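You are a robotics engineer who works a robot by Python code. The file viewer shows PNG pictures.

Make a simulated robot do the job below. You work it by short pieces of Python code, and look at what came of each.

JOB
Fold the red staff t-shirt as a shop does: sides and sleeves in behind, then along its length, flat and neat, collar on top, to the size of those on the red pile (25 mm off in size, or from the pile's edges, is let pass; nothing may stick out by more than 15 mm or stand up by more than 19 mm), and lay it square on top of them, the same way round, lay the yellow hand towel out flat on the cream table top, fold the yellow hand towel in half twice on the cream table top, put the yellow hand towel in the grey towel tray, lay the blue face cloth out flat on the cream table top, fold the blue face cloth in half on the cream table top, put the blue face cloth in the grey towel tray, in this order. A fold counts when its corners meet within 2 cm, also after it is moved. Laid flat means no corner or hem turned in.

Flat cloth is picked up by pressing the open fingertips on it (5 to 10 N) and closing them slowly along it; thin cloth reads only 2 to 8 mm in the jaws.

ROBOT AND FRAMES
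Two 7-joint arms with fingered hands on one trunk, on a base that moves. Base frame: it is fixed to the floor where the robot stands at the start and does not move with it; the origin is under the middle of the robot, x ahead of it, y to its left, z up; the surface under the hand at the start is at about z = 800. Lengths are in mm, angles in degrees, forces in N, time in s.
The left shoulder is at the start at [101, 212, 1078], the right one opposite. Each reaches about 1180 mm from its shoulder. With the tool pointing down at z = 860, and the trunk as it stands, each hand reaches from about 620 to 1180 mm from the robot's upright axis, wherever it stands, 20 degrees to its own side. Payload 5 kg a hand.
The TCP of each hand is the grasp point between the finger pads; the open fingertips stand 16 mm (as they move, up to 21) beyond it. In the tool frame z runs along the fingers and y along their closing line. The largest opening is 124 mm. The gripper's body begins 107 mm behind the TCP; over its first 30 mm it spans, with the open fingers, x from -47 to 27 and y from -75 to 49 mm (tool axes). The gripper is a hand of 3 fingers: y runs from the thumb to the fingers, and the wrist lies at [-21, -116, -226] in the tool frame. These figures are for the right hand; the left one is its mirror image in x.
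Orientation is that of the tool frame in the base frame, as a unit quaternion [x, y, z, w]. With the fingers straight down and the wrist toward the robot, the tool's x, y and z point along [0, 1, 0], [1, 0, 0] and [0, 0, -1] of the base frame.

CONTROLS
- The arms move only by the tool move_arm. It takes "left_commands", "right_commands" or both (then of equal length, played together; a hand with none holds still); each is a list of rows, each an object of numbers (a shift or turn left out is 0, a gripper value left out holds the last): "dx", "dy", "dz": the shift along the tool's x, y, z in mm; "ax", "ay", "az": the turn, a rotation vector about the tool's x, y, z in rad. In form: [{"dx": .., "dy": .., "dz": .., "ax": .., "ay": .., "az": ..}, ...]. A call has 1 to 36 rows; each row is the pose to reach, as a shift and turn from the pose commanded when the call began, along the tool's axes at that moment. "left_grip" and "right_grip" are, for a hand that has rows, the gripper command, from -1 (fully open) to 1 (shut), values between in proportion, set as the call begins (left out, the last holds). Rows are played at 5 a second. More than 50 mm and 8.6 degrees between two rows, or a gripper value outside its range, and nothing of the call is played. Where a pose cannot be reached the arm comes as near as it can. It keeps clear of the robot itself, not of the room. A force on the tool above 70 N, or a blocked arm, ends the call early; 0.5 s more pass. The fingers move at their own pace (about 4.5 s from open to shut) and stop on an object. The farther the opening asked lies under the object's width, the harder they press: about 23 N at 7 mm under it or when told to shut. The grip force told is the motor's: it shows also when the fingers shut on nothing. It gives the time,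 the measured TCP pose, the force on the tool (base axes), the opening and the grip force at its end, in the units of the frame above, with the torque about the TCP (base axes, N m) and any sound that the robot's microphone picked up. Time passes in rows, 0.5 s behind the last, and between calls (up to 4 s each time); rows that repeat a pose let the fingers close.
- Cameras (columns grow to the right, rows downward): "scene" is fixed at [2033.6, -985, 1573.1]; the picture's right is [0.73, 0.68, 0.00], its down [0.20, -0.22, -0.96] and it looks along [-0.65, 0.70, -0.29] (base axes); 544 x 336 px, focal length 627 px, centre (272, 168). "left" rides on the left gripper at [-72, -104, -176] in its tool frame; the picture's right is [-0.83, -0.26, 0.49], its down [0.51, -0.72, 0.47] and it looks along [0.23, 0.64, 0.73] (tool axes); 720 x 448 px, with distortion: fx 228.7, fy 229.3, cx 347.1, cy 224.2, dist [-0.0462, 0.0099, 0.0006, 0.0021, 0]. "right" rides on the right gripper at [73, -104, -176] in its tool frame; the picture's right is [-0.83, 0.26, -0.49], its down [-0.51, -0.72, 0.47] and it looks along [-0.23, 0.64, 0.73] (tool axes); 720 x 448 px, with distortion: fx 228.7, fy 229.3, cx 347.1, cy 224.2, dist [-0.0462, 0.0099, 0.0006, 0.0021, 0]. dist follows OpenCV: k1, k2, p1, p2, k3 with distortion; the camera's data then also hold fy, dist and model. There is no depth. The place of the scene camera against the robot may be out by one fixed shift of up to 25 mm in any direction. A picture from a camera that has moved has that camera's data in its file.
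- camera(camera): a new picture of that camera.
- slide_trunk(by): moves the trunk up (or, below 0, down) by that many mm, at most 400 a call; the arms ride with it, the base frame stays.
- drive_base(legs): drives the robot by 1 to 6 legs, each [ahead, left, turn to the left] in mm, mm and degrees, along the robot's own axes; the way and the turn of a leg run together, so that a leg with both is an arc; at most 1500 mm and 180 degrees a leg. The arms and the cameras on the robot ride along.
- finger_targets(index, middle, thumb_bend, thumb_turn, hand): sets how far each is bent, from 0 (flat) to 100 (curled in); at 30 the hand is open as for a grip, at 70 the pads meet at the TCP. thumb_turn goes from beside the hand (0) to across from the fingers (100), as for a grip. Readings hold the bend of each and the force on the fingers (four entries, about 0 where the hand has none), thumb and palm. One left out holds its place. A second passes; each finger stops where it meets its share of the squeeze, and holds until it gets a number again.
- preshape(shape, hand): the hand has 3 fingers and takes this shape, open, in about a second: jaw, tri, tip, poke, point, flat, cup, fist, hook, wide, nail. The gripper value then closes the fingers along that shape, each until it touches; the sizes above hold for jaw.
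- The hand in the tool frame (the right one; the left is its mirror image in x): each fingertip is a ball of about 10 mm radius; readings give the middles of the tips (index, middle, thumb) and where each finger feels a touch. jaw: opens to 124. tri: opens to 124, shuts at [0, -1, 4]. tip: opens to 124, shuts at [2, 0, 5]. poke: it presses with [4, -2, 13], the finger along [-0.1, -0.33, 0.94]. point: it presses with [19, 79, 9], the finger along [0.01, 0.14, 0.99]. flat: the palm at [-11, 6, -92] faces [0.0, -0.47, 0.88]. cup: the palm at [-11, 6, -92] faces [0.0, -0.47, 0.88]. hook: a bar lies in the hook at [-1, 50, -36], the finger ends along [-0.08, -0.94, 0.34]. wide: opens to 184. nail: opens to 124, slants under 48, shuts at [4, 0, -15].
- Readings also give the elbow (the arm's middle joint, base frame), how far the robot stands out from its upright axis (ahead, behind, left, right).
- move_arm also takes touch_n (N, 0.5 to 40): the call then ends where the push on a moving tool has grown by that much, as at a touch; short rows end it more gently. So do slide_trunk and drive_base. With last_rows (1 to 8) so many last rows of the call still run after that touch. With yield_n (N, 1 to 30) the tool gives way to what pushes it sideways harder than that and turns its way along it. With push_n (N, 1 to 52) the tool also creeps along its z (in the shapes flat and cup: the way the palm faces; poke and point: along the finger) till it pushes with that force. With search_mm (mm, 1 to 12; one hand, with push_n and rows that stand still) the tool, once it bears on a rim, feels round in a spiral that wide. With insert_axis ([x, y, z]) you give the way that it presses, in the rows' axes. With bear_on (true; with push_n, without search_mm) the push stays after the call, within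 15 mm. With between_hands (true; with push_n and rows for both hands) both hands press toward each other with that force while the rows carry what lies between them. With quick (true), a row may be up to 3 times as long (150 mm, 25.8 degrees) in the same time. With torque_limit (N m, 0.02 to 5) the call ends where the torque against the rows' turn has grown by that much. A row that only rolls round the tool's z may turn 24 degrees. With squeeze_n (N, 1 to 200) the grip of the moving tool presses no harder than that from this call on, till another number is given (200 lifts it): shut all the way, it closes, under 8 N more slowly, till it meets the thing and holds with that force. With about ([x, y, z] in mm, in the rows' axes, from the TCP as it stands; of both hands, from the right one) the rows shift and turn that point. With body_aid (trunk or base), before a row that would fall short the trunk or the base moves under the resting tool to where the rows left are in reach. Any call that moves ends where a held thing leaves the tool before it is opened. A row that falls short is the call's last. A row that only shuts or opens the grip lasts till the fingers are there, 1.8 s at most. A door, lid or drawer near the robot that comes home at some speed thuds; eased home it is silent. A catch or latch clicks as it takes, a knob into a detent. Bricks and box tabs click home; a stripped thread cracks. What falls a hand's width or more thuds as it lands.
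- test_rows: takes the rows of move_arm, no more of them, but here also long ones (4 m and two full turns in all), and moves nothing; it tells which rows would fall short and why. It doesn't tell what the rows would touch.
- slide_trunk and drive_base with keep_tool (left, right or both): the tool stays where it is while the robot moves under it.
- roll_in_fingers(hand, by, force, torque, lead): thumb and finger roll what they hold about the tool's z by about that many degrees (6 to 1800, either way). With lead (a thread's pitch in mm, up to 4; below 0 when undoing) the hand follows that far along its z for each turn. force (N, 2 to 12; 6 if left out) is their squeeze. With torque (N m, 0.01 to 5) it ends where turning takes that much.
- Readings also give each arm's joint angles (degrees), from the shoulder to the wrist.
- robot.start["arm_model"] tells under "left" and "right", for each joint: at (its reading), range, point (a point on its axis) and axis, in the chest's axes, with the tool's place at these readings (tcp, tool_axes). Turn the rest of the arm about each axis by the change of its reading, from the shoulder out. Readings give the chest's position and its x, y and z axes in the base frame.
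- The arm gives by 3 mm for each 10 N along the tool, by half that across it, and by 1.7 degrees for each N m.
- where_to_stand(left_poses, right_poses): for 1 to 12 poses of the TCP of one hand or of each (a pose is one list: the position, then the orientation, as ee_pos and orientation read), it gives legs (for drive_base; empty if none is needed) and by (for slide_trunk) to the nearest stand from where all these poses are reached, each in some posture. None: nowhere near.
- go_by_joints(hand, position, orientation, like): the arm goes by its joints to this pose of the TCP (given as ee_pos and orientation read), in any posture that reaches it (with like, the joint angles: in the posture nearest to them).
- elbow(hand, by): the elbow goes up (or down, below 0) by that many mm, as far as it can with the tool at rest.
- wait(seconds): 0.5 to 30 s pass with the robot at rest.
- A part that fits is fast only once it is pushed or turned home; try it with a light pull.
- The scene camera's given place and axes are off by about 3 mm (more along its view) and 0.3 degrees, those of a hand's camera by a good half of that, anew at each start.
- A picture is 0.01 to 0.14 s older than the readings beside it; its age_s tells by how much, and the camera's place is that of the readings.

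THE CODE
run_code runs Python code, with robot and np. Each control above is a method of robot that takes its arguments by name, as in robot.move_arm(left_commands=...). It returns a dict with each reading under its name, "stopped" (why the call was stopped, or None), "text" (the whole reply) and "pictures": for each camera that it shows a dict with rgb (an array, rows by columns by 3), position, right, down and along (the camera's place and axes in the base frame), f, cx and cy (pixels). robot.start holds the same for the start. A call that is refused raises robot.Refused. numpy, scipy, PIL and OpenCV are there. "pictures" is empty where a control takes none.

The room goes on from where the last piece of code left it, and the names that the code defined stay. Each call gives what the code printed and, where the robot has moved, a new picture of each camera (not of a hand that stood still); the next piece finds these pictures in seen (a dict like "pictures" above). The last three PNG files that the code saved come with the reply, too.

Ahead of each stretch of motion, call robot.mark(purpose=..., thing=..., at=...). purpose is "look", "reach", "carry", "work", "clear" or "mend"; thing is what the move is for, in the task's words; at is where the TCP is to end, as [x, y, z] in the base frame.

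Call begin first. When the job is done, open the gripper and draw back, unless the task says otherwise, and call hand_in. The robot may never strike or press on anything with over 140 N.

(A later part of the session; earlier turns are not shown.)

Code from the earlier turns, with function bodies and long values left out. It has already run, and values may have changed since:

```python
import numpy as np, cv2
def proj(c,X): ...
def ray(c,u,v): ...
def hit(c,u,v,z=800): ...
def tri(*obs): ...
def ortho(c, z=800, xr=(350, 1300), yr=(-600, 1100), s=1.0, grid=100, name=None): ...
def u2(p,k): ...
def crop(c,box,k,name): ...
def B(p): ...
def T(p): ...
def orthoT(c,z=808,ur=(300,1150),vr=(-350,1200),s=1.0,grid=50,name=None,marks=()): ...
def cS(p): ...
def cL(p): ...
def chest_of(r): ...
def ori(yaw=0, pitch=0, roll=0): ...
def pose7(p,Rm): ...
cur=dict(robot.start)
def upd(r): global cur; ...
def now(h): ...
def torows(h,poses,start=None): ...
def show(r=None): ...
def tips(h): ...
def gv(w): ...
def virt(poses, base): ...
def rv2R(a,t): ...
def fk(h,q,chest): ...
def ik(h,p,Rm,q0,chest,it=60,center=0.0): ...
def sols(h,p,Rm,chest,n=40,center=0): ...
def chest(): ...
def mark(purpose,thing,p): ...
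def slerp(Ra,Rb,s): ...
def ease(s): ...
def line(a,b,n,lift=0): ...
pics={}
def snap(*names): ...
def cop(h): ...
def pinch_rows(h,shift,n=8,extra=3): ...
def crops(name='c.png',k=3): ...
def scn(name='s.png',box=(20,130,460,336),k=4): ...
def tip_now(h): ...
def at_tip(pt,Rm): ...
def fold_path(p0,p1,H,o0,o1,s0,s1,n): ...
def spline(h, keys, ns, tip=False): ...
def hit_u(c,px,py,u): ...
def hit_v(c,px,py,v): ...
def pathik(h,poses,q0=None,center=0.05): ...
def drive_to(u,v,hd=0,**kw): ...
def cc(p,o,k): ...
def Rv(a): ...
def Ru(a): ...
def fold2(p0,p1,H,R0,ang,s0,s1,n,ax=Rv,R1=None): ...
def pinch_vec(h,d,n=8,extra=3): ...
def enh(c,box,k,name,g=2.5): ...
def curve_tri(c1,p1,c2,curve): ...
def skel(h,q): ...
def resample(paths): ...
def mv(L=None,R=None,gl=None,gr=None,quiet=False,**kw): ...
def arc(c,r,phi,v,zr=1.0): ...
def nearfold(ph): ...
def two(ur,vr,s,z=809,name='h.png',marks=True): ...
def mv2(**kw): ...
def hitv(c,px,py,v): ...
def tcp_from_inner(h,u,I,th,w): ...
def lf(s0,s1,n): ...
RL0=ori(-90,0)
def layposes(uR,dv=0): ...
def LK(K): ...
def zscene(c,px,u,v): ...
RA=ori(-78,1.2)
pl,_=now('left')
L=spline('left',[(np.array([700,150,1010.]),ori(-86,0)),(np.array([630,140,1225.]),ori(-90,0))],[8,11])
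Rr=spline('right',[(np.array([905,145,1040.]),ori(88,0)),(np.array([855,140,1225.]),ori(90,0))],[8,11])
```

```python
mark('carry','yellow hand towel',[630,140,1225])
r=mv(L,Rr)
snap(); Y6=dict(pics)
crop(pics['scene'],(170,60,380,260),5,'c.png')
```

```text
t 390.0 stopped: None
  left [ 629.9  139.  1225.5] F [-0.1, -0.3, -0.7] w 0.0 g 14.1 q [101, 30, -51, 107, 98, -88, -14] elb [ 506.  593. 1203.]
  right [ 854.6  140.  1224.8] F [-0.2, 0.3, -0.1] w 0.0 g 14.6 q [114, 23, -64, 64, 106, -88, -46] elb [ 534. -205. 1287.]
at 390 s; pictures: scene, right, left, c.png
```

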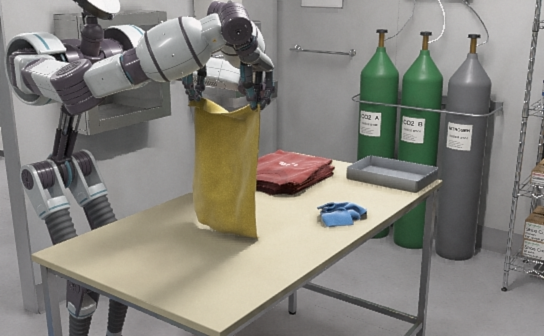

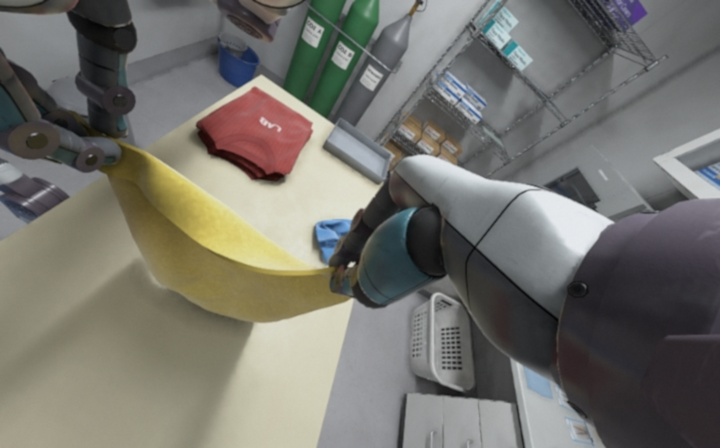

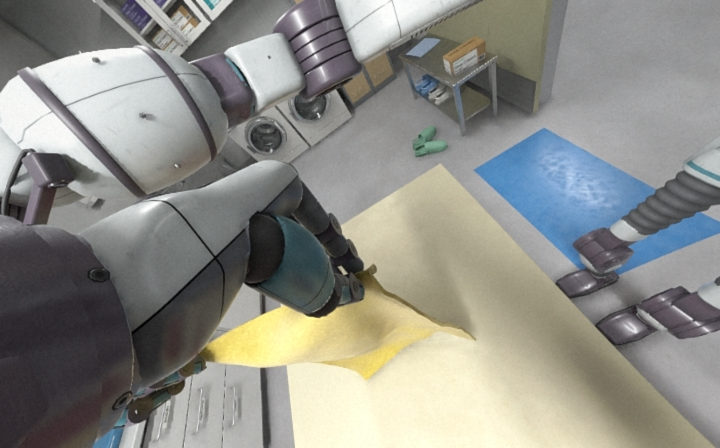

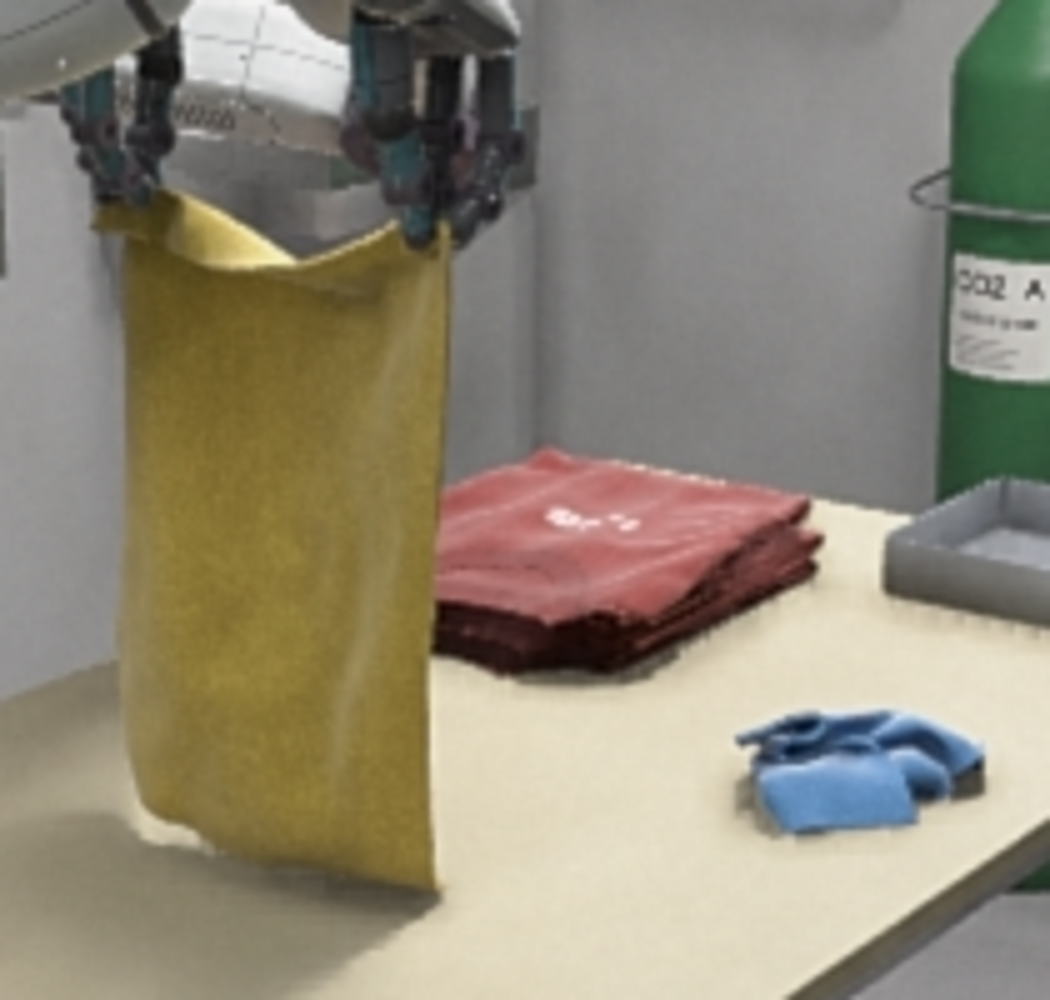

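```python
uL,uR=622,858
keysL=[(np.array([uL,345,1228.]),ori(-90,0))]
keysR=[(np.array([uR,335,1262.]),ori(90,0))]
L1=spline('left',keysL,[12]); R1=spline('right',keysR,[12])
L1+= [L1[-1]]*2; R1+=[R1[-1]]*2
print(robot.test_rows(left_commands=torows('left',L1),right_commands=torows('right',R1))['text'][:400])
def lay(n=30):
    Ls=[];Rs=[]
    for i in range(1,n+1):
        s=ease(i/n)
        zr=1262+(838-1262)*s; vr=335+(-75-335)*(s**0.92)
        zl=1228+(836-1228)*s; vl=345+(-28-345)*(s**0.92)
        Ls.append((np.array([uL,vl,zl]),ori(-90,0))); Rs.append((np.array([uR,vr,zr]),ori(90,30*s)))
    return Ls,Rs
L2,R2=lay()
print(robot.test_rows(left_commands=torows('left',L1[-1:]+L2),right_commands=torows('right',R1[-1:]+R2))['text'][:600])
print([round(np.linalg.norm(a[0]-b[0])) for a,b in zip(L2,R2)])
```

```text
every row is in reach
left fingertips at the last pose, as now bent (base frame): [[567.0, 413.0, 1223.0], [590.0, 417.0, 1224.0], [573.0, 436.0, 1224.0]]
right fingertips at the last pose, as now bent (base frame): [[799.0, 445.0, 1256.0], [823.0, 447.0, 1258.0], [810.0, 429.0, 1258.0]]
every row is in reach
left fingertips at the last pose, as now bent (base frame): [[612.0, 44.0, 830.0], [635.0, 48.0, 830.0], [617.0, 67.0, 831.0]]
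right fingertips at the last pose, as now bent (base frame): [[854.0, 41.0, 836.0], [878.0, 42.0, 838.0], [865.0, 26.0, 830.0]]
[239, 239, 239, 238, 238, 238, 238, 238, 238, 238, 238, 238, 238, 238, 239, 239, 239, 239, 239, 239, 239, 239, 240, 240, 240, 240, 240, 240, 241, 241]
at 391 s; pictures: scene
```

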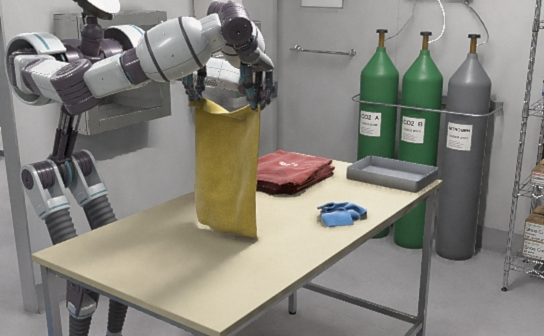

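```python
uL,uR=624,857
L1=spline('left',[(np.array([uL,385,1226.]),ori(-90,0))],[14]); R1=spline('right',[(np.array([uR,378,1248.]),ori(90,0))],[14])
L1+= [L1[-1]]*2; R1+=[R1[-1]]*2
def lay(n=30):
    Ls=[];Rs=[]
    for i in range(1,n+1):
        s=ease(i/n)
        zr=1248+(842-1248)*s; vr=378+(-85-378)*(s**0.92)
        zl=1226+(838-1226)*s; vl=385+(-38-385)*(s**0.92)
        Ls.append((np.array([uL,vl,zl]),ori(-90,0))); Rs.append((np.array([uR,vr,zr]),ori(90,30*s)))
    return Ls,Rs
L2,R2=lay()
t=robot.test_rows(left_commands=torows('left',L1[-1:]+L2),right_commands=torows('right',R1[-1:]+R2))['text']; print(t[:100])
if t.startswith('every'):
    mark('work','lay the yellow hand towel out flat',[uR,-85,842])
    mv2(L=L1,R=R1); mv2(L=L2,R=R2)
    snap(); Y7=dict(pics)
    orthoT(pics['scene'],806,(520,1000),(-200,480),1.6,name='c.png')
    two((540,980),(-180,420),1.5,z=806)
```

```text
every row is in reach
left fingertips at the last pose, as now bent (base frame): [[615.0, 34.0, 831
t 394.0 stopped: None
  left [ 625.   385.4 1226.4] F [0.1, -0.4, -0.5] w 0.0 g 14.5 q [94, 53, -40, 107, 111, -96, -33] elb [ 382.  746. 1196.]
  right [ 856.2  378.1 1247.7] F [-0.5, 0.1, 0.1] w 0.0 g 13.8 q [119, 0, -67, 46, 102, -83, -42] elb [ 558.   -8. 1330.]
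t 400.5 stopped: None
  left [622.1 -38.2 838.5] F [-0.5, -0.1, 0.1] w 0.0 g 13.5 q [76, 16, -68, 96, 68, -67, -23] elb [460. 474. 996.]
  right [855.8 -85.  841.6] F [-0.7, 0.5, 0.4] w 0.0 g 14.2 q [80, 32, -48, 42, 122, -86, -97] elb [ 440. -277. 1059.]
at 401 s; pictures: scene, right, left, c.png, h.png
```

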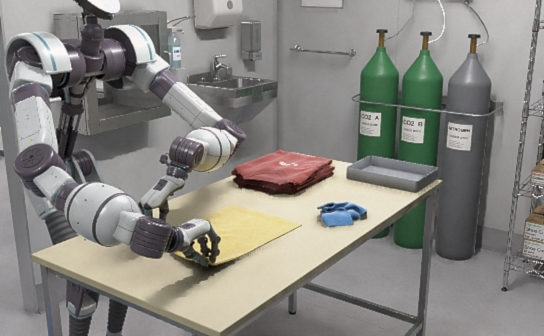

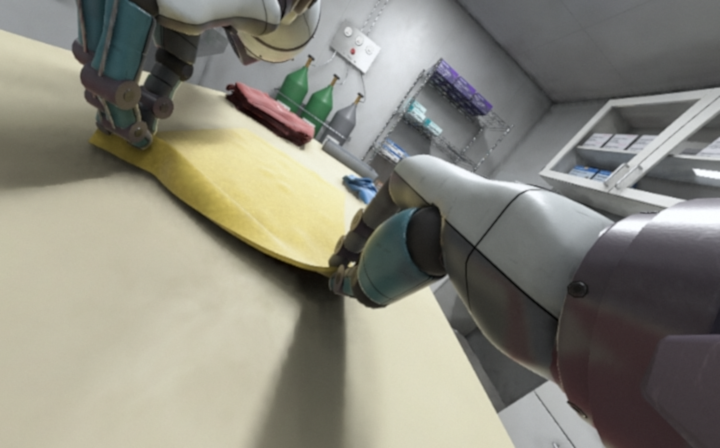

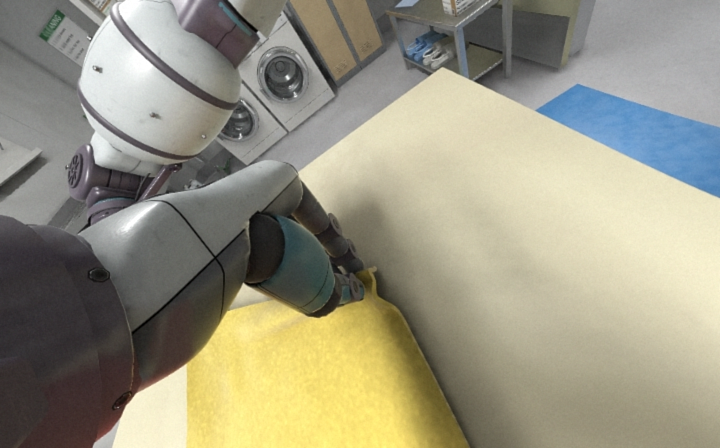

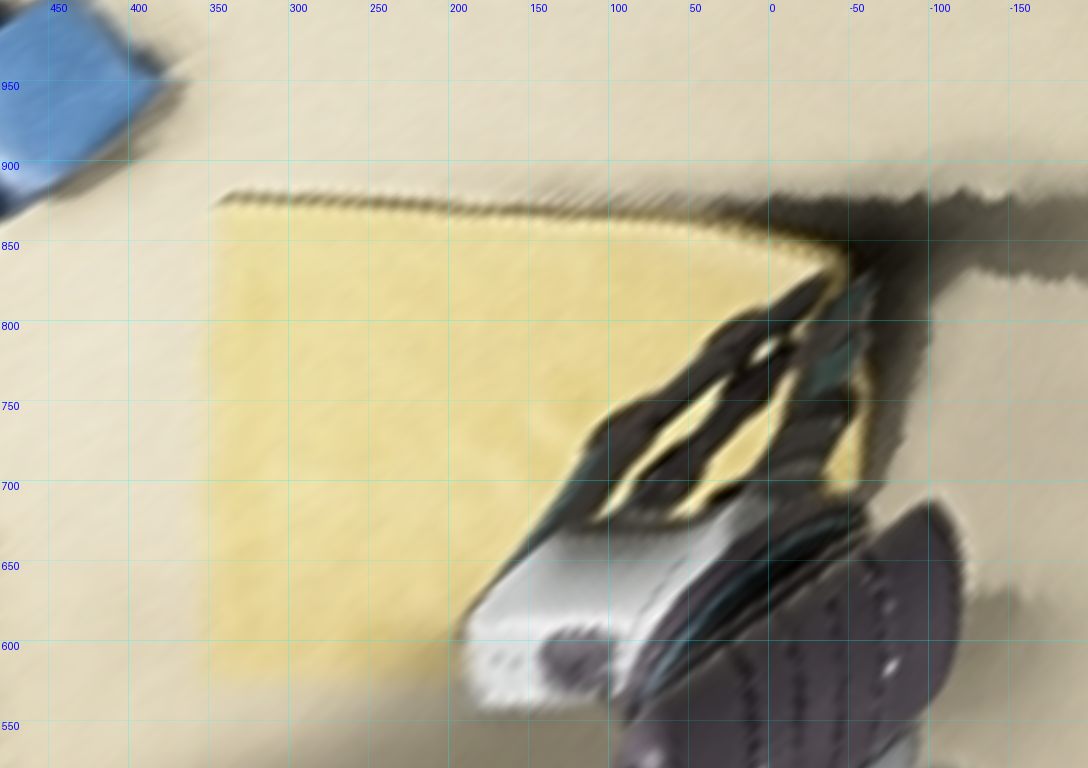

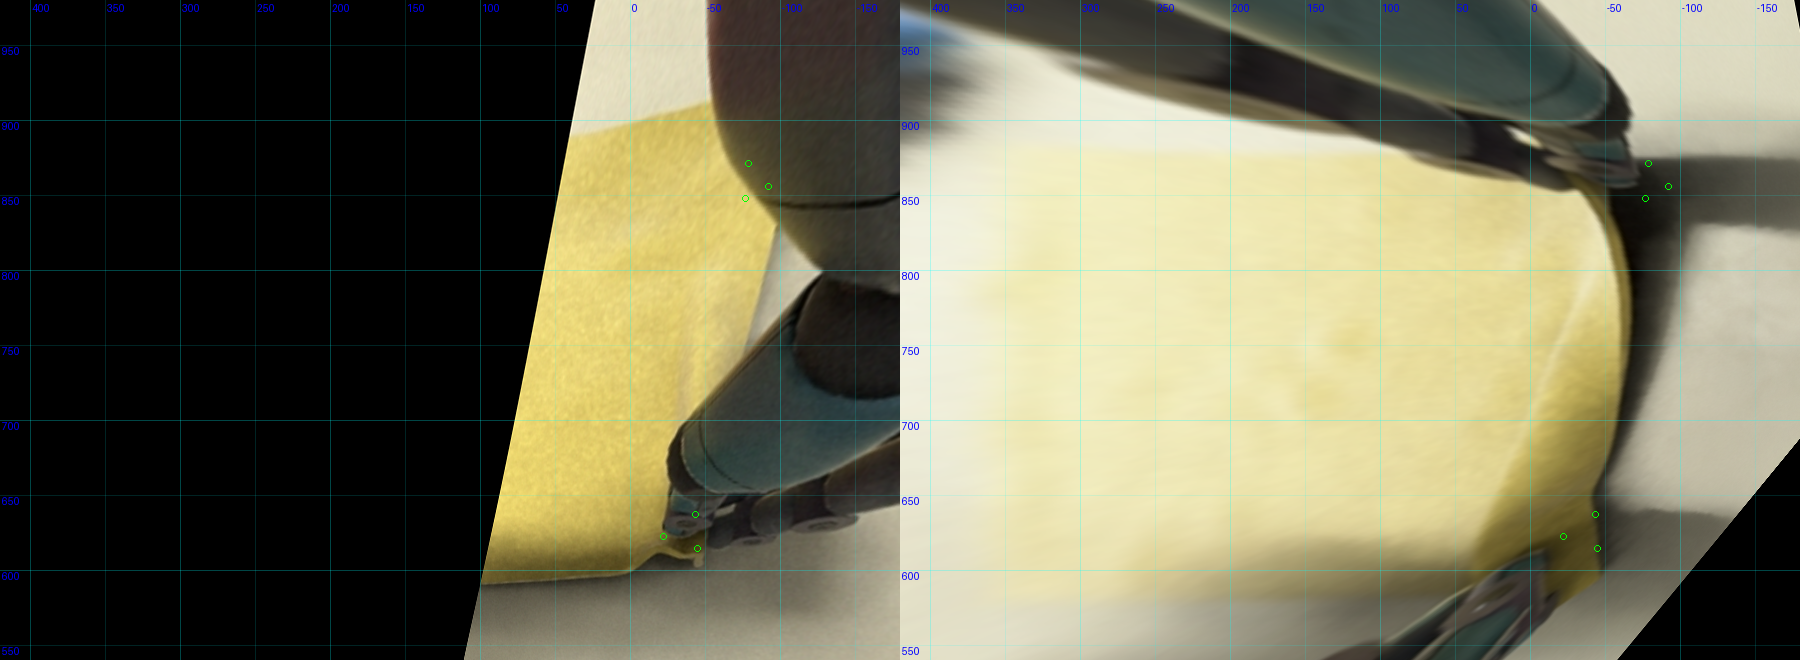

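```python
RRp=ori(90,30); RLp=ori(-90,1.2)
L=spline('left',[(np.array([616,-40,825.]),RLp)],[4]); Rr=spline('right',[(np.array([860,-88,826.]),RRp)],[4])
mv2(L=L,R=Rr)
r=mv([L[-1]]*3,None,push_n=4)
mark('clear','yellow hand towel',[616,-70,930])
r=mv(pinch_vec('left',np.array([0,-24,0.]),8,1),None,gv(46),push_n=4)
pl,_=now('left'); pr,_=now('right')
L=spline('left',[(pl+[0,0,15],RLp),(pl+[0,5,45],RLp),(np.array([600,0,930.]),RL0)],[3,4,6])
Rr=[(pr,RRp)]*2+spline('right',[(pr+[0,-32,4],RRp),(np.array([865,-110,930.]),ori(85,5))],[4,7])
r=mv(L,Rr,None,gv(24))
snap(); Y8=dict(pics)
crop(pics['scene'],(150,180,330,290),6,'c.png')
two((540,980),(-180,420),1.5,z=806)
```

```text
t 401.9 stopped: None
  left [616.4 -40.  824.8] F [1.6, -0.9, -0.5] w 0.0 g 14.0 q [75, 16, -68, 96, 67, -65, -23] elb [455. 479. 989.]
  right [859.1 -87.  826.3] F [-2.6, 0.4, 0.0] w 0.0 g 14.5 q [81, 30, -48, 36, 122, -88, -100] elb [ 452. -261. 1060.]
t 402.9 stopped: None
  left [616.1 -40.9 821.1] F [1.6, -0.5, 1.9] w 0.0 g 14.0 q [74, 16, -68, 96, 67, -64, -23] elb [452. 479. 986.]
  right [859.3 -87.4 826.3] F [-2.9, 0.8, 0.1] w 0.0 g 14.6 q [81, 30, -48, 36, 122, -88, -100] elb [ 452. -260. 1061.]
t 405.2 stopped: None
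  left [615.5 -65.8 818.6] F [0.0, -0.5, 5.1] w 32.9 g 1.3 q [74, 13, -69, 94, 66, -64, -22] elb [457. 456. 985.]
  right [859.4 -87.5 826.4] F [-0.6, 0.3, 0.1] w 0.0 g 14.1 q [81, 30, -48, 36, 122, -88, -100] elb [ 452. -260. 1061.]
t 408.4 stopped: None
  left [600.    1.2 927.3] F [0.0, -0.5, -0.2] w 45.4 g 0.1 q [79, 20, -64, 106, 71, -73, -17] elb [ 468.  515. 1026.]
  right [ 865.7 -110.3  929.9] F [-0.4, 0.2, 0.2] w 24.5 g 0.1 q [90, 40, -59, 61, 107, -79, -72] elb [ 439. -331. 1134.]
at 408 s; pictures: scene, right, left, c.png, h.png
```

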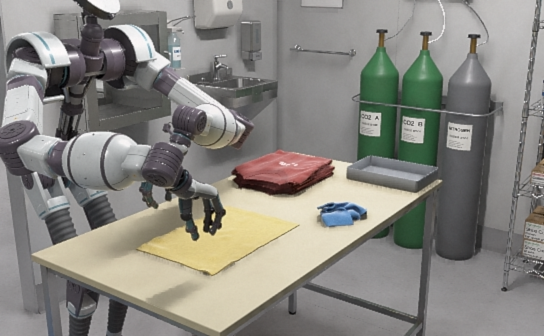

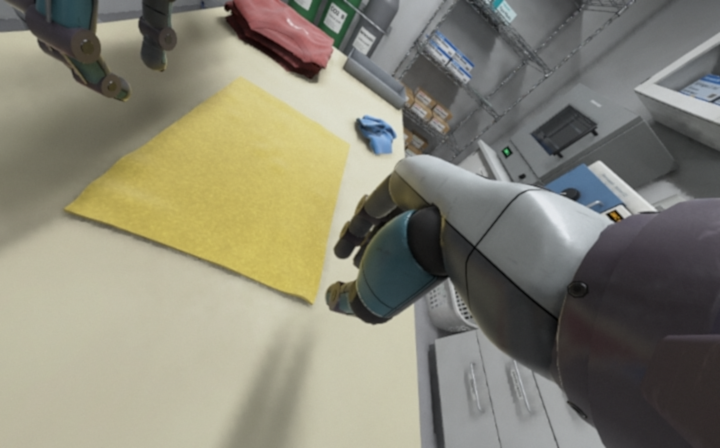

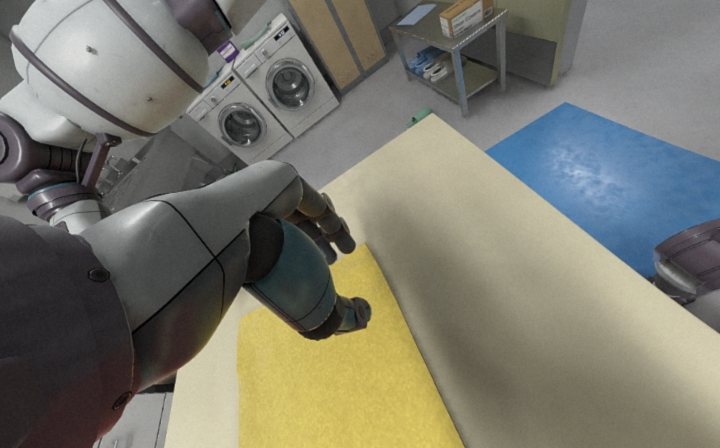

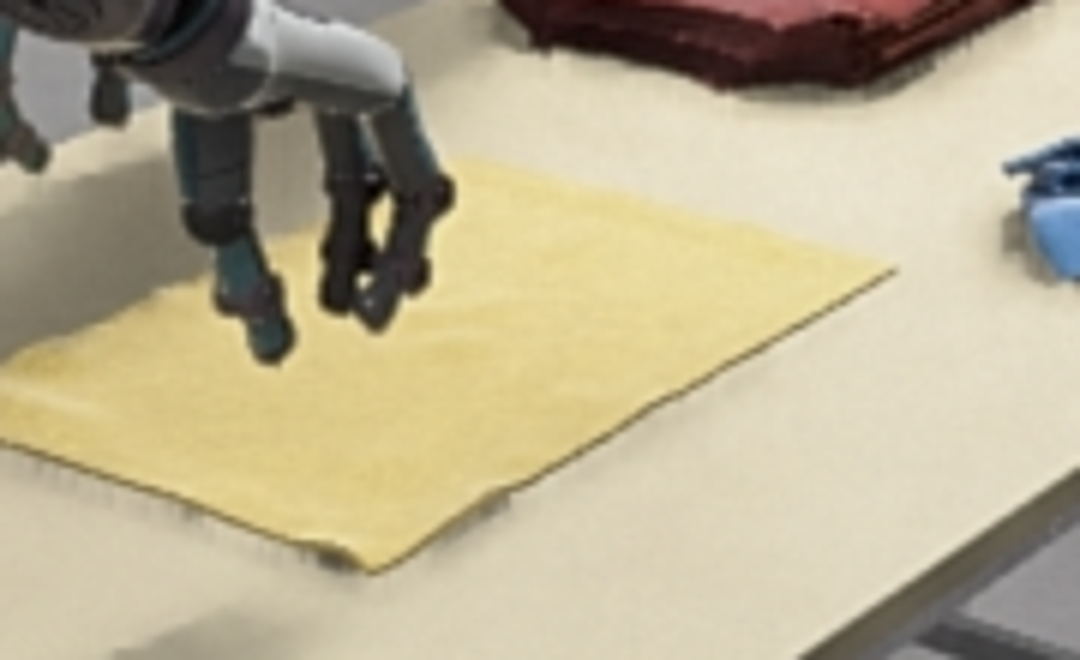

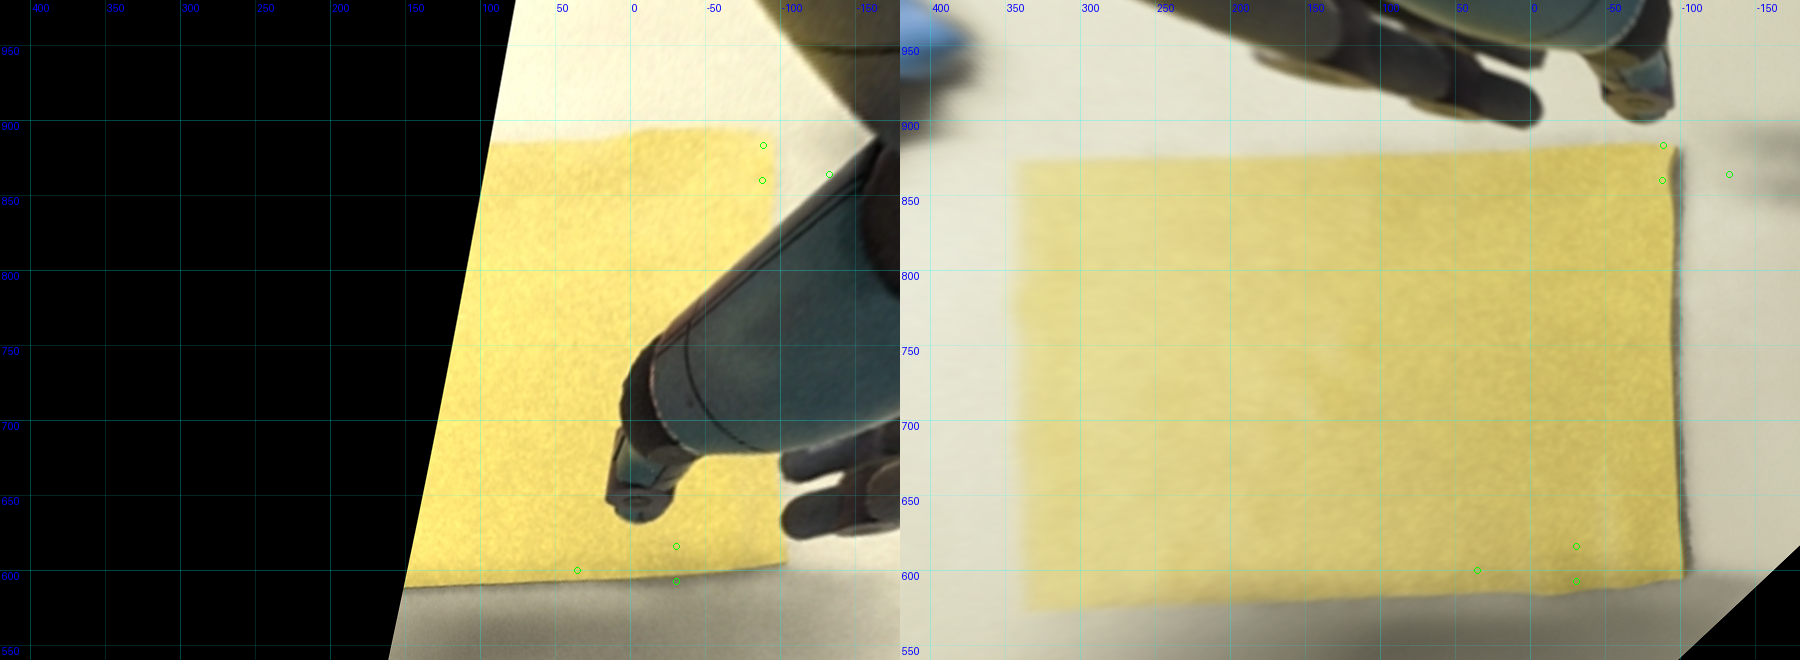

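```python
R0=ori(2,1.2)
L=spline('left',[(np.array([728,312,885.]),R0)],[17]); Rr=spline('right',[(np.array([738,-76,885.]),R0)],[17])
t=robot.test_rows(left_commands=torows('left',L),right_commands=torows('right',Rr))['text']; print(t[:100])
if t.startswith('every'):
    mark('reach','yellow hand towel, ends of its midline',[728,312,821])
    mv2(L=L,R=Rr,gl=gv(45),gr=gv(45))
    snap(); Y9=dict(pics)
    two((540,940),(-140,380),1.8,z=806)
    orthoT(pics['scene'],806,(520,1000),(-200,480),1.6,name='c.png')
    print(tips('left'),tips('right'))
```

```text
every row is in reach
left fingertips at the last pose, as now bent (base frame): [[717.0, 399.0, 88
t 412.5 stopped: None
  left [728.8 312.6 885.4] F [0.0, -0.4, 0.0] w 45.0 g 0.1 q [64, 41, -50, 115, 27, -85, 55] elb [ 347.  672. 1001.]
  right [737.4 -75.8 885.1] F [-0.4, 0.0, 0.6] w 45.6 g 0.1 q [77, 57, -65, 114, 39, -67, 56] elb [ 319. -428. 1114.]
[[761.11352777 305.5887832  880.85243821]
 [760.37336062 328.97754    881.02038954]
 [696.93959728 311.44305327 879.75965834]] [[768.65264242 -65.92966402 880.38535763]
 [769.23172305 -90.13017972 881.57687167]
 [704.28807097 -77.04008537 881.72344584]]
at 412 s; pictures: scene, right, left, h.png, c.png
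```

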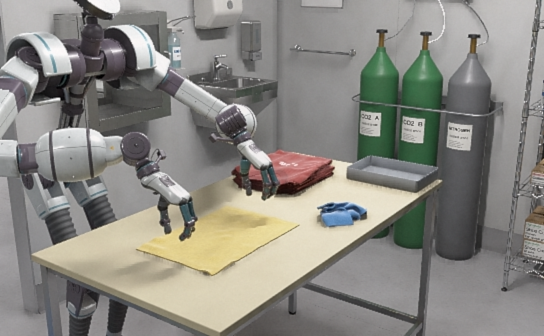

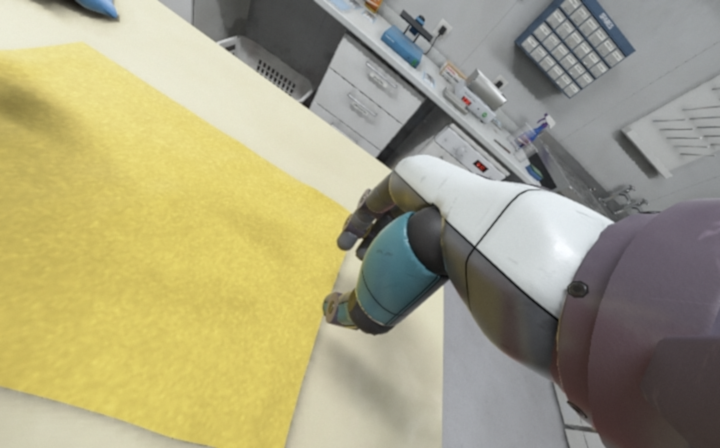

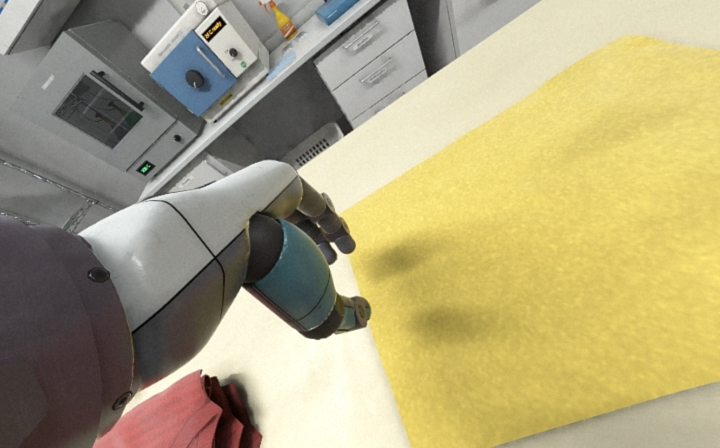

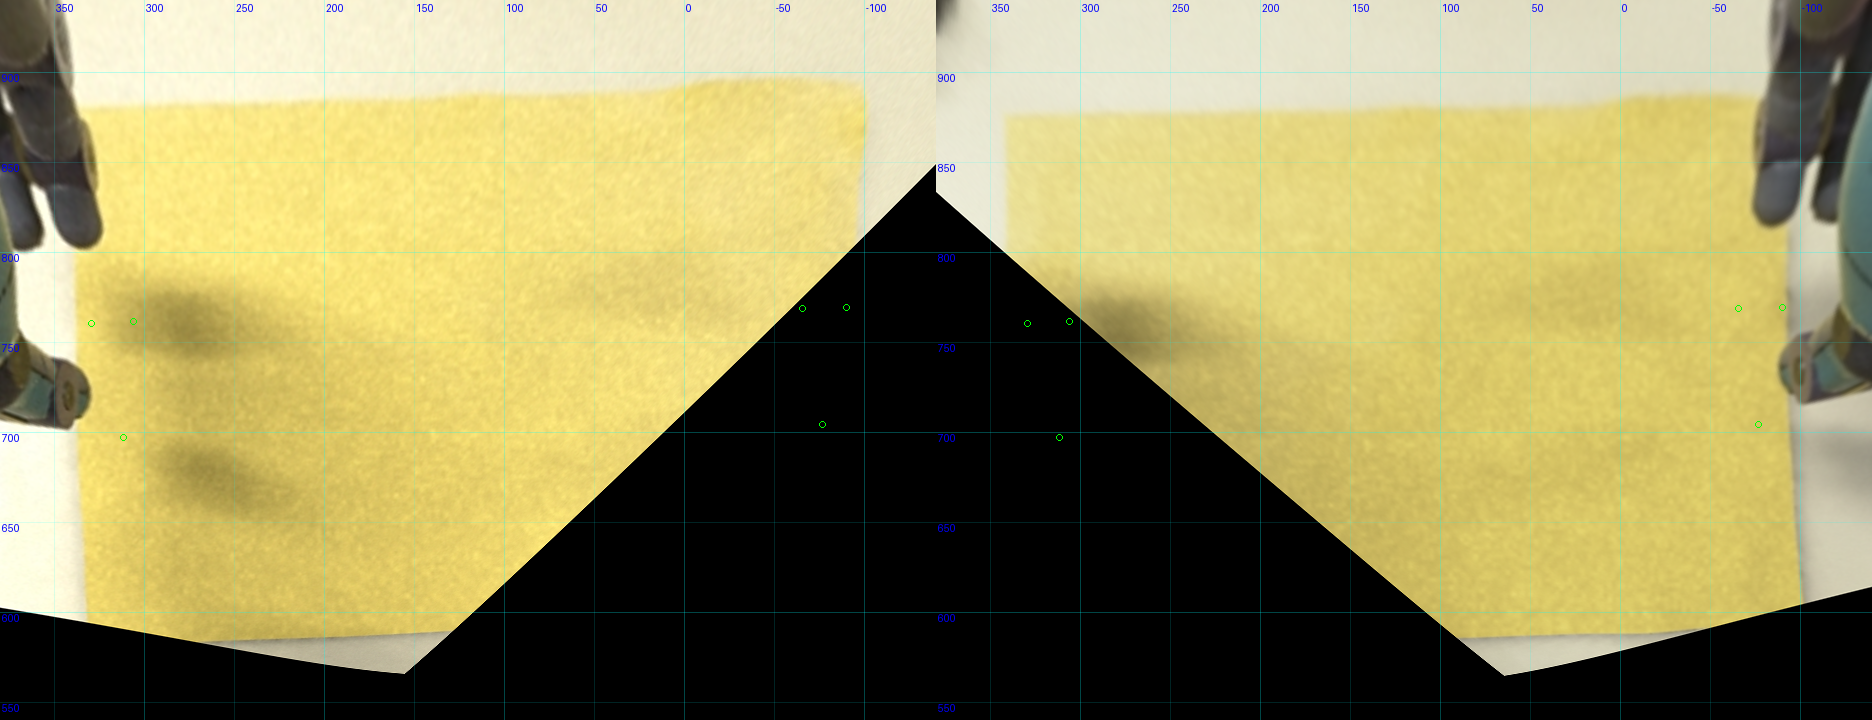

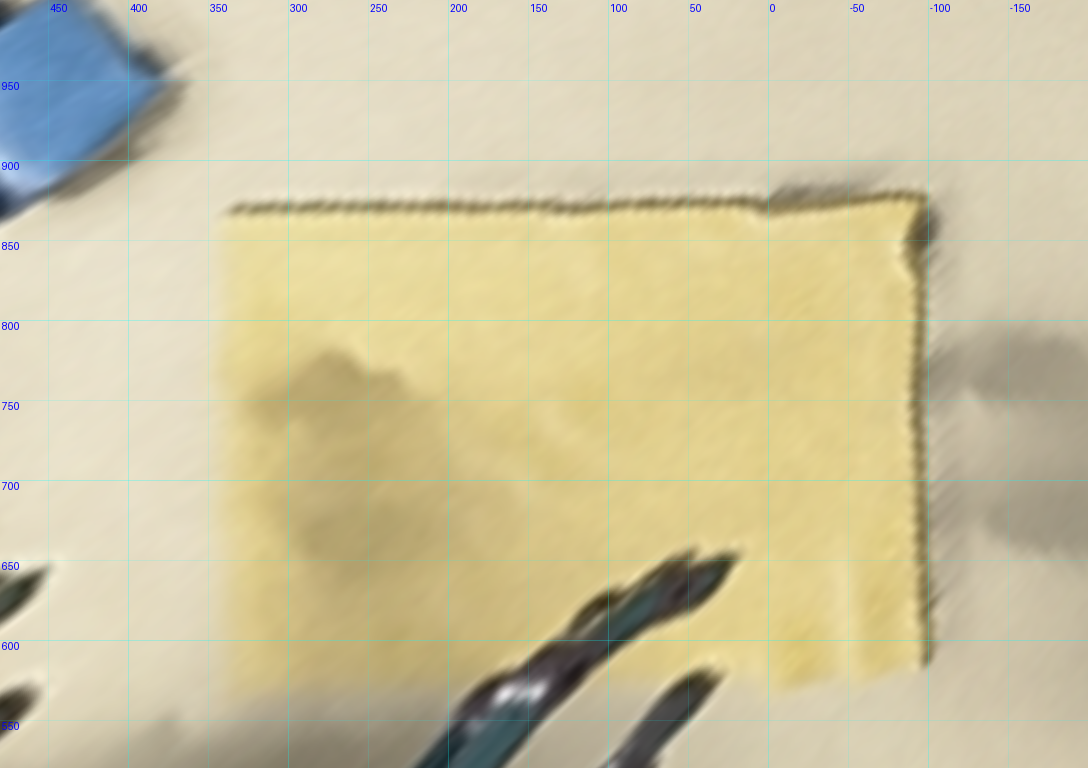

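```python
RLf=ori(2,0.8); RRf=ori(1,1.8)
L=spline('left',[(np.array([732,311,828.]),RLf)],[6]); Rr=spline('right',[(np.array([741,-68,828.]),RRf)],[6])
mv2(L=L,R=Rr)
mv2(L=[L[-1]]*6,R=[Rr[-1]]*6,push_n=8)
print(tips('left'),tips('right'))
mark('work','fold the yellow hand towel in half',[732,311,900])
mv2(L=pinch_vec('left',np.zeros(3),8,4),R=pinch_vec('right',np.zeros(3),8,4),gl=1,gr=1,push_n=8)
print(tips('left'),tips('right'))
pl,_=now('left'); pr,_=now('right')
L=spline('left',[(pl+[0,0,25],RLf),(pl+[0,1,85],RLf)],[3,4]); Rr=spline('right',[(pr+[0,0,25],RRf),(pr+[0,-1,85],RRf)],[3,4])
mv2(L=L,R=Rr)
snap()
crop(pics['scene'],(130,140,330,290),6,'c.png')
```

```text
t 414.1 stopped: None
  left [732.  311.1 828.7] F [0.0, -0.3, 0.0] w 45.0 g 0.1 q [61, 40, -51, 112, 22, -80, 55] elb [332. 664. 980.]
  right [741.3 -68.5 828.5] F [-0.3, 0.4, 0.5] w 45.6 g 0.0 q [72, 55, -66, 110, 33, -64, 58] elb [ 318. -415. 1085.]
t 415.4 stopped: None
  left [732.2 310.3 819.1] F [0.9, 0.0, 8.6] w 45.6 g 0.1 q [60, 40, -51, 111, 22, -79, 55] elb [330. 662. 976.]
  right [740.6 -67.6 819.6] F [-0.1, -0.7, 8.8] w 45.2 g 0.1 q [72, 54, -66, 110, 32, -64, 59] elb [ 317. -413. 1080.]
[[764.52904317 303.5877374  814.63047672]
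 [763.55431801 326.96740212 814.8567253 ]
 [699.24224044 309.46154022 815.14216958]] [[772.04609234 -58.17520331 815.40686927]
 [772.2222208  -82.37548189 816.72425125]
 [707.84085779 -68.16324776 814.43897252]]
t 420.4 stopped: None
  left [731.9 310.4 819.6] F [0.1, 0.1, 7.6] w 0.0 g 14.6 q [60, 40, -51, 111, 22, -79, 55] elb [330. 662. 976.]
  right [740.6 -67.7 819. ] F [-1.8, 0.8, 9.8] w 0.0 g 13.7 q [71, 54, -66, 110, 31, -63, 59] elb [ 316. -414. 1079.]
[[738.20839645 301.7551421  814.40811915]
 [734.66943293 327.04124142 814.18694305]
 [716.88420967 309.9672664  814.39957082]] [[742.40225118 -60.11678647 814.06596218]
 [744.59326208 -82.87085004 816.5743605 ]
 [732.97434452 -69.92111585 814.78686531]]
t 422.4 stopped: None
  left [732.7 311.8 899.9] F [-0.1, -0.5, -0.5] w 0.0 g 14.1 q [65, 40, -48, 115, 28, -87, 54] elb [ 354.  665. 1002.]
  right [741.5 -68.9 899.9] F [-0.3, 0.2, 0.3] w 0.0 g 3.0 q [77, 56, -63, 114, 38, -70, 57] elb [ 326. -422. 1110.]
at 423 s; pictures: scene, right, left, c.png
```

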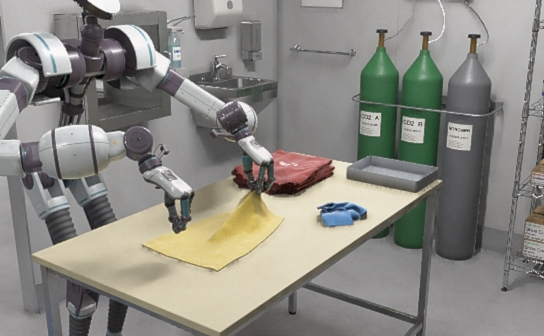

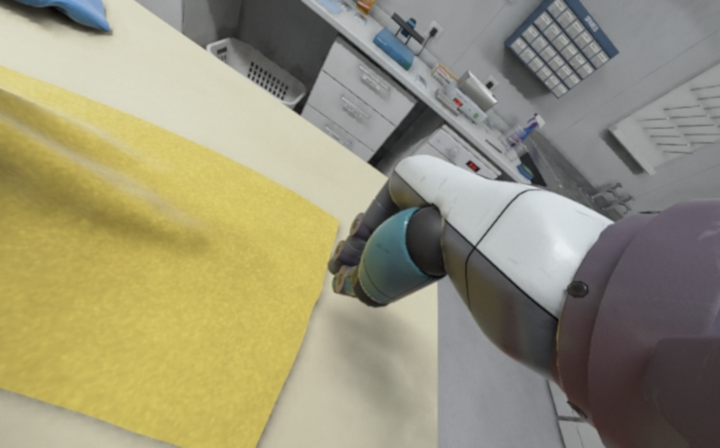

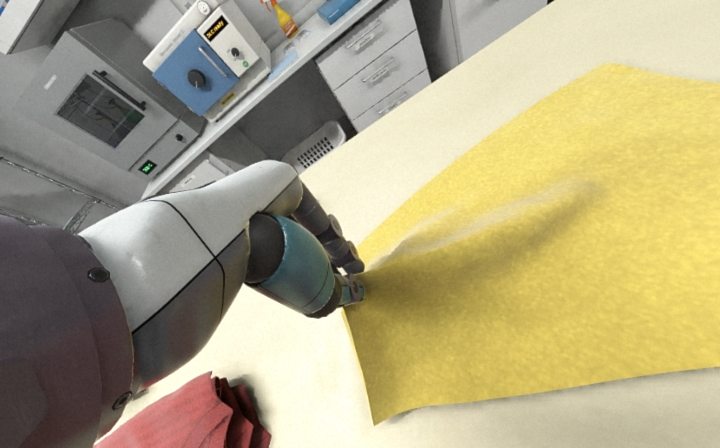

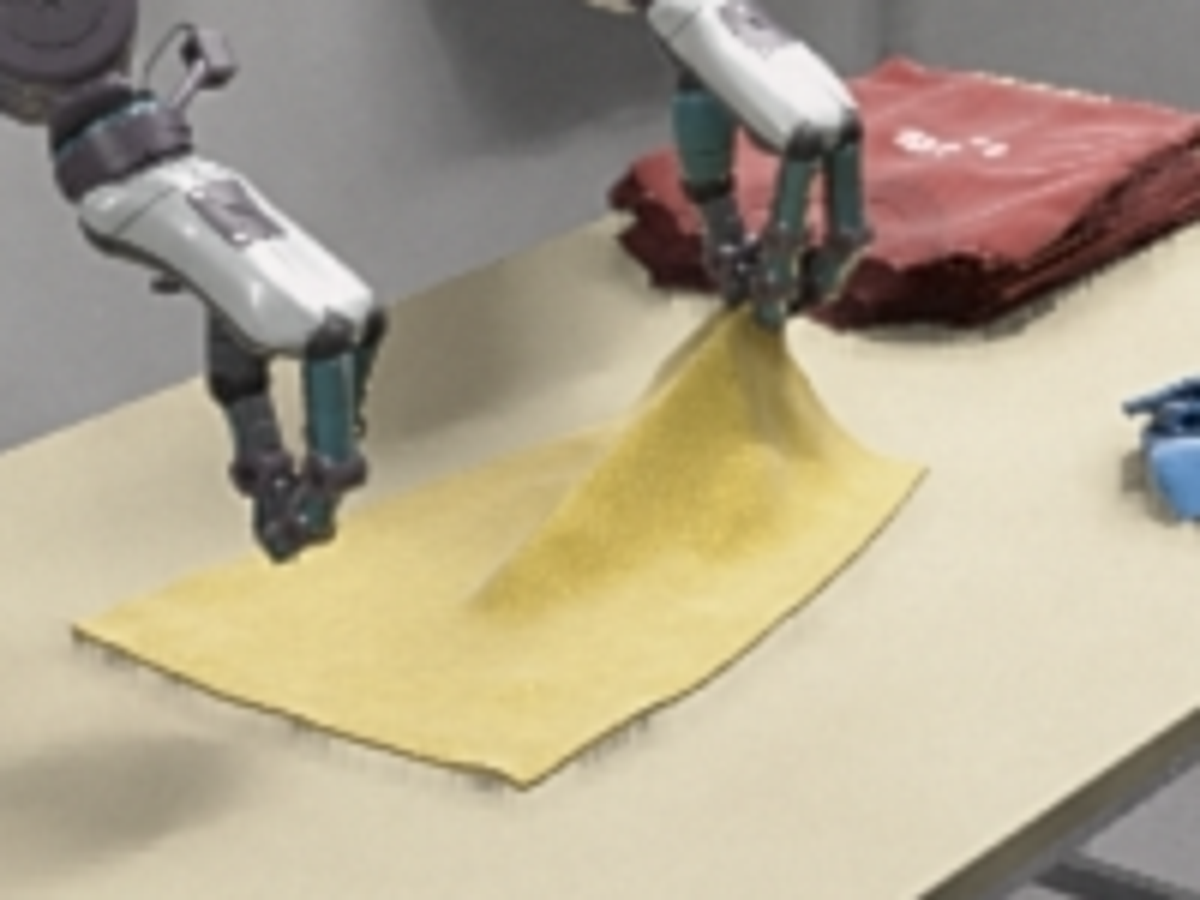

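```python
two((540,940),(-140,380),1.8,z=806)
orthoT(pics['scene'],806,(520,1000),(-200,480),1.6,name='c.png')
print(tips('left'),tips('right'))
```

```text
[[738.03052022 303.24945227 893.50503367]
 [735.38364204 328.46500124 894.48489397]
 [717.60286774 311.3898475  894.88886167]] [[744.26857334 -60.44222943 894.58627654]
 [748.14197997 -84.79919661 894.96689535]
 [731.25949885 -71.79528791 895.80366875]]
at 423 s; pictures: h.png, c.png
```

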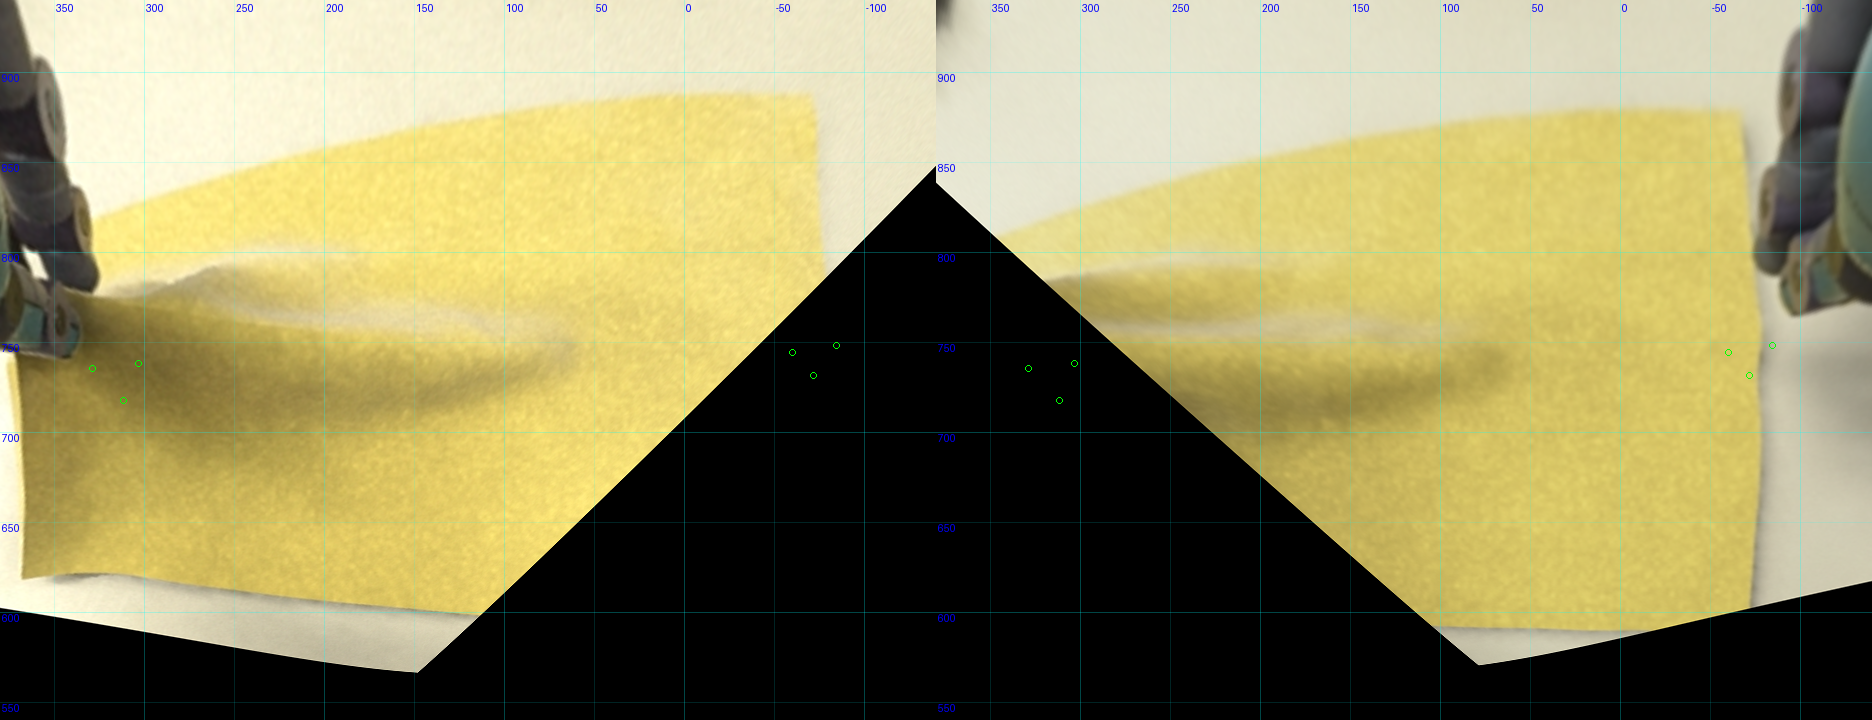

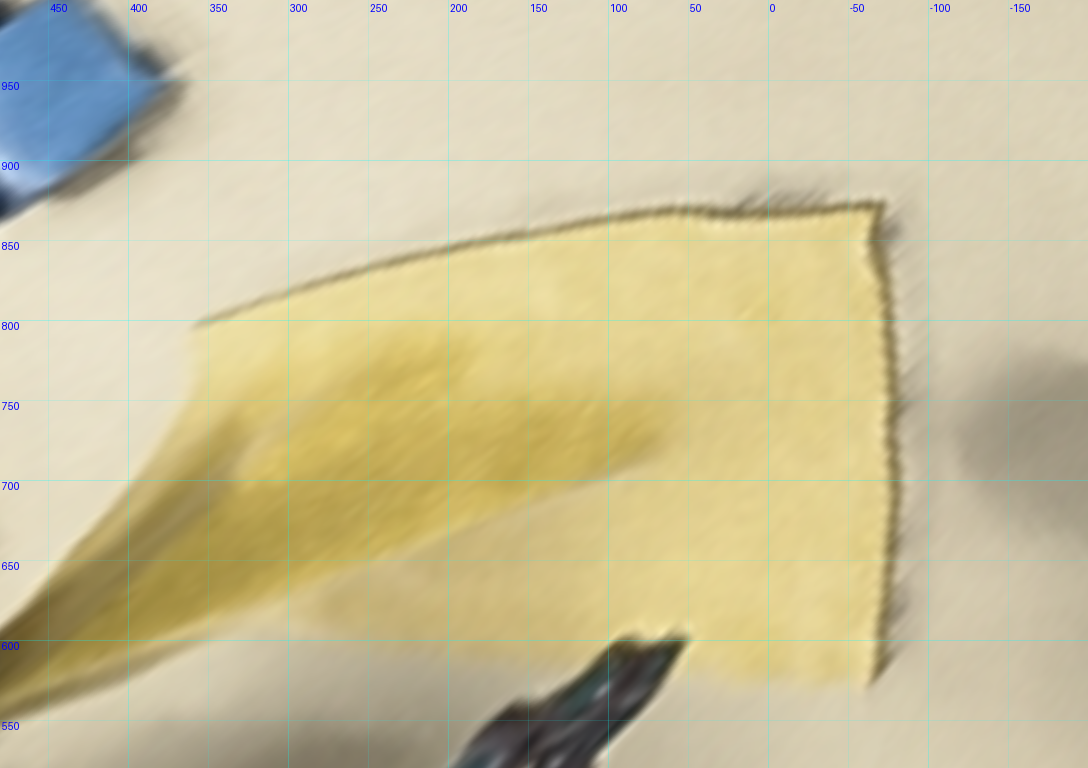

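```python
RRf=ori(1,1.0)
mark('mend','yellow hand towel, right end of its midline',[736,-50,820])
Rr=spline('right',[(np.array([737,-52,865.]),RRf),(np.array([736.5,-50,828.]),RRf)],[7,4])
mv2(R=Rr,gr=gv(56))
mv2(R=[Rr[-1]]*6,push_n=9)
print(tips('right'))
mv2(R=pinch_vec('right',np.zeros(3),6,0),gr=gv(22),push_n=9)
print(tips('right'))
snap(); crop(pics['right'],(240,180,420,360),5,'b.png'); crop(pics['scene'],(140,190,240,290),9,'c.png')
```

```text
t 425.3 stopped: None
  left [732.5 311.7 899.4] F [-0.2, -0.6, -0.7] w 0.0 g 14.5 q [65, 40, -48, 115, 28, -87, 54] elb [ 354.  665. 1002.]
  right [736.6 -50.3 827.6] F [-0.1, -0.1, 0.6] w 56.8 g 0.0 q [72, 53, -66, 111, 32, -66, 59] elb [ 326. -406. 1078.]
t 427.0 stopped: None
  left [731.7 312.  899.5] F [-0.1, -0.7, -0.6] w 0.0 g 13.3 q [65, 40, -48, 115, 28, -87, 54] elb [ 354.  665. 1002.]
  right [736.3 -49.4 818.5] F [-0.9, -0.1, 9.8] w 54.7 g 0.1 q [72, 52, -66, 110, 31, -66, 59] elb [ 325. -404. 1073.]
[[774.85399328 -40.80788854 814.61303398]
 [773.38342396 -64.83675582 813.77579843]
 [697.0128403  -50.45226153 813.67443292]]
t 429.7 stopped: None
  left [732.  312.  899.7] F [-0.2, -0.5, -0.6] w 0.0 g 14.2 q [65, 40, -48, 115, 28, -87, 54] elb [ 354.  665. 1002.]
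  right [737.6 -49.5 818. ] F [0.7, 1.0, 8.9] w 14.1 g 0.7 q [72, 52, -66, 110, 31, -66, 59] elb [ 325. -404. 1073.]
[[751.17139722 -40.60258645 812.68938336]
 [754.13930685 -64.15469775 814.54668394]
 [720.29059884 -49.8365599  814.03103388]]
at 430 s; pictures: scene, right, b.png, c.png
```

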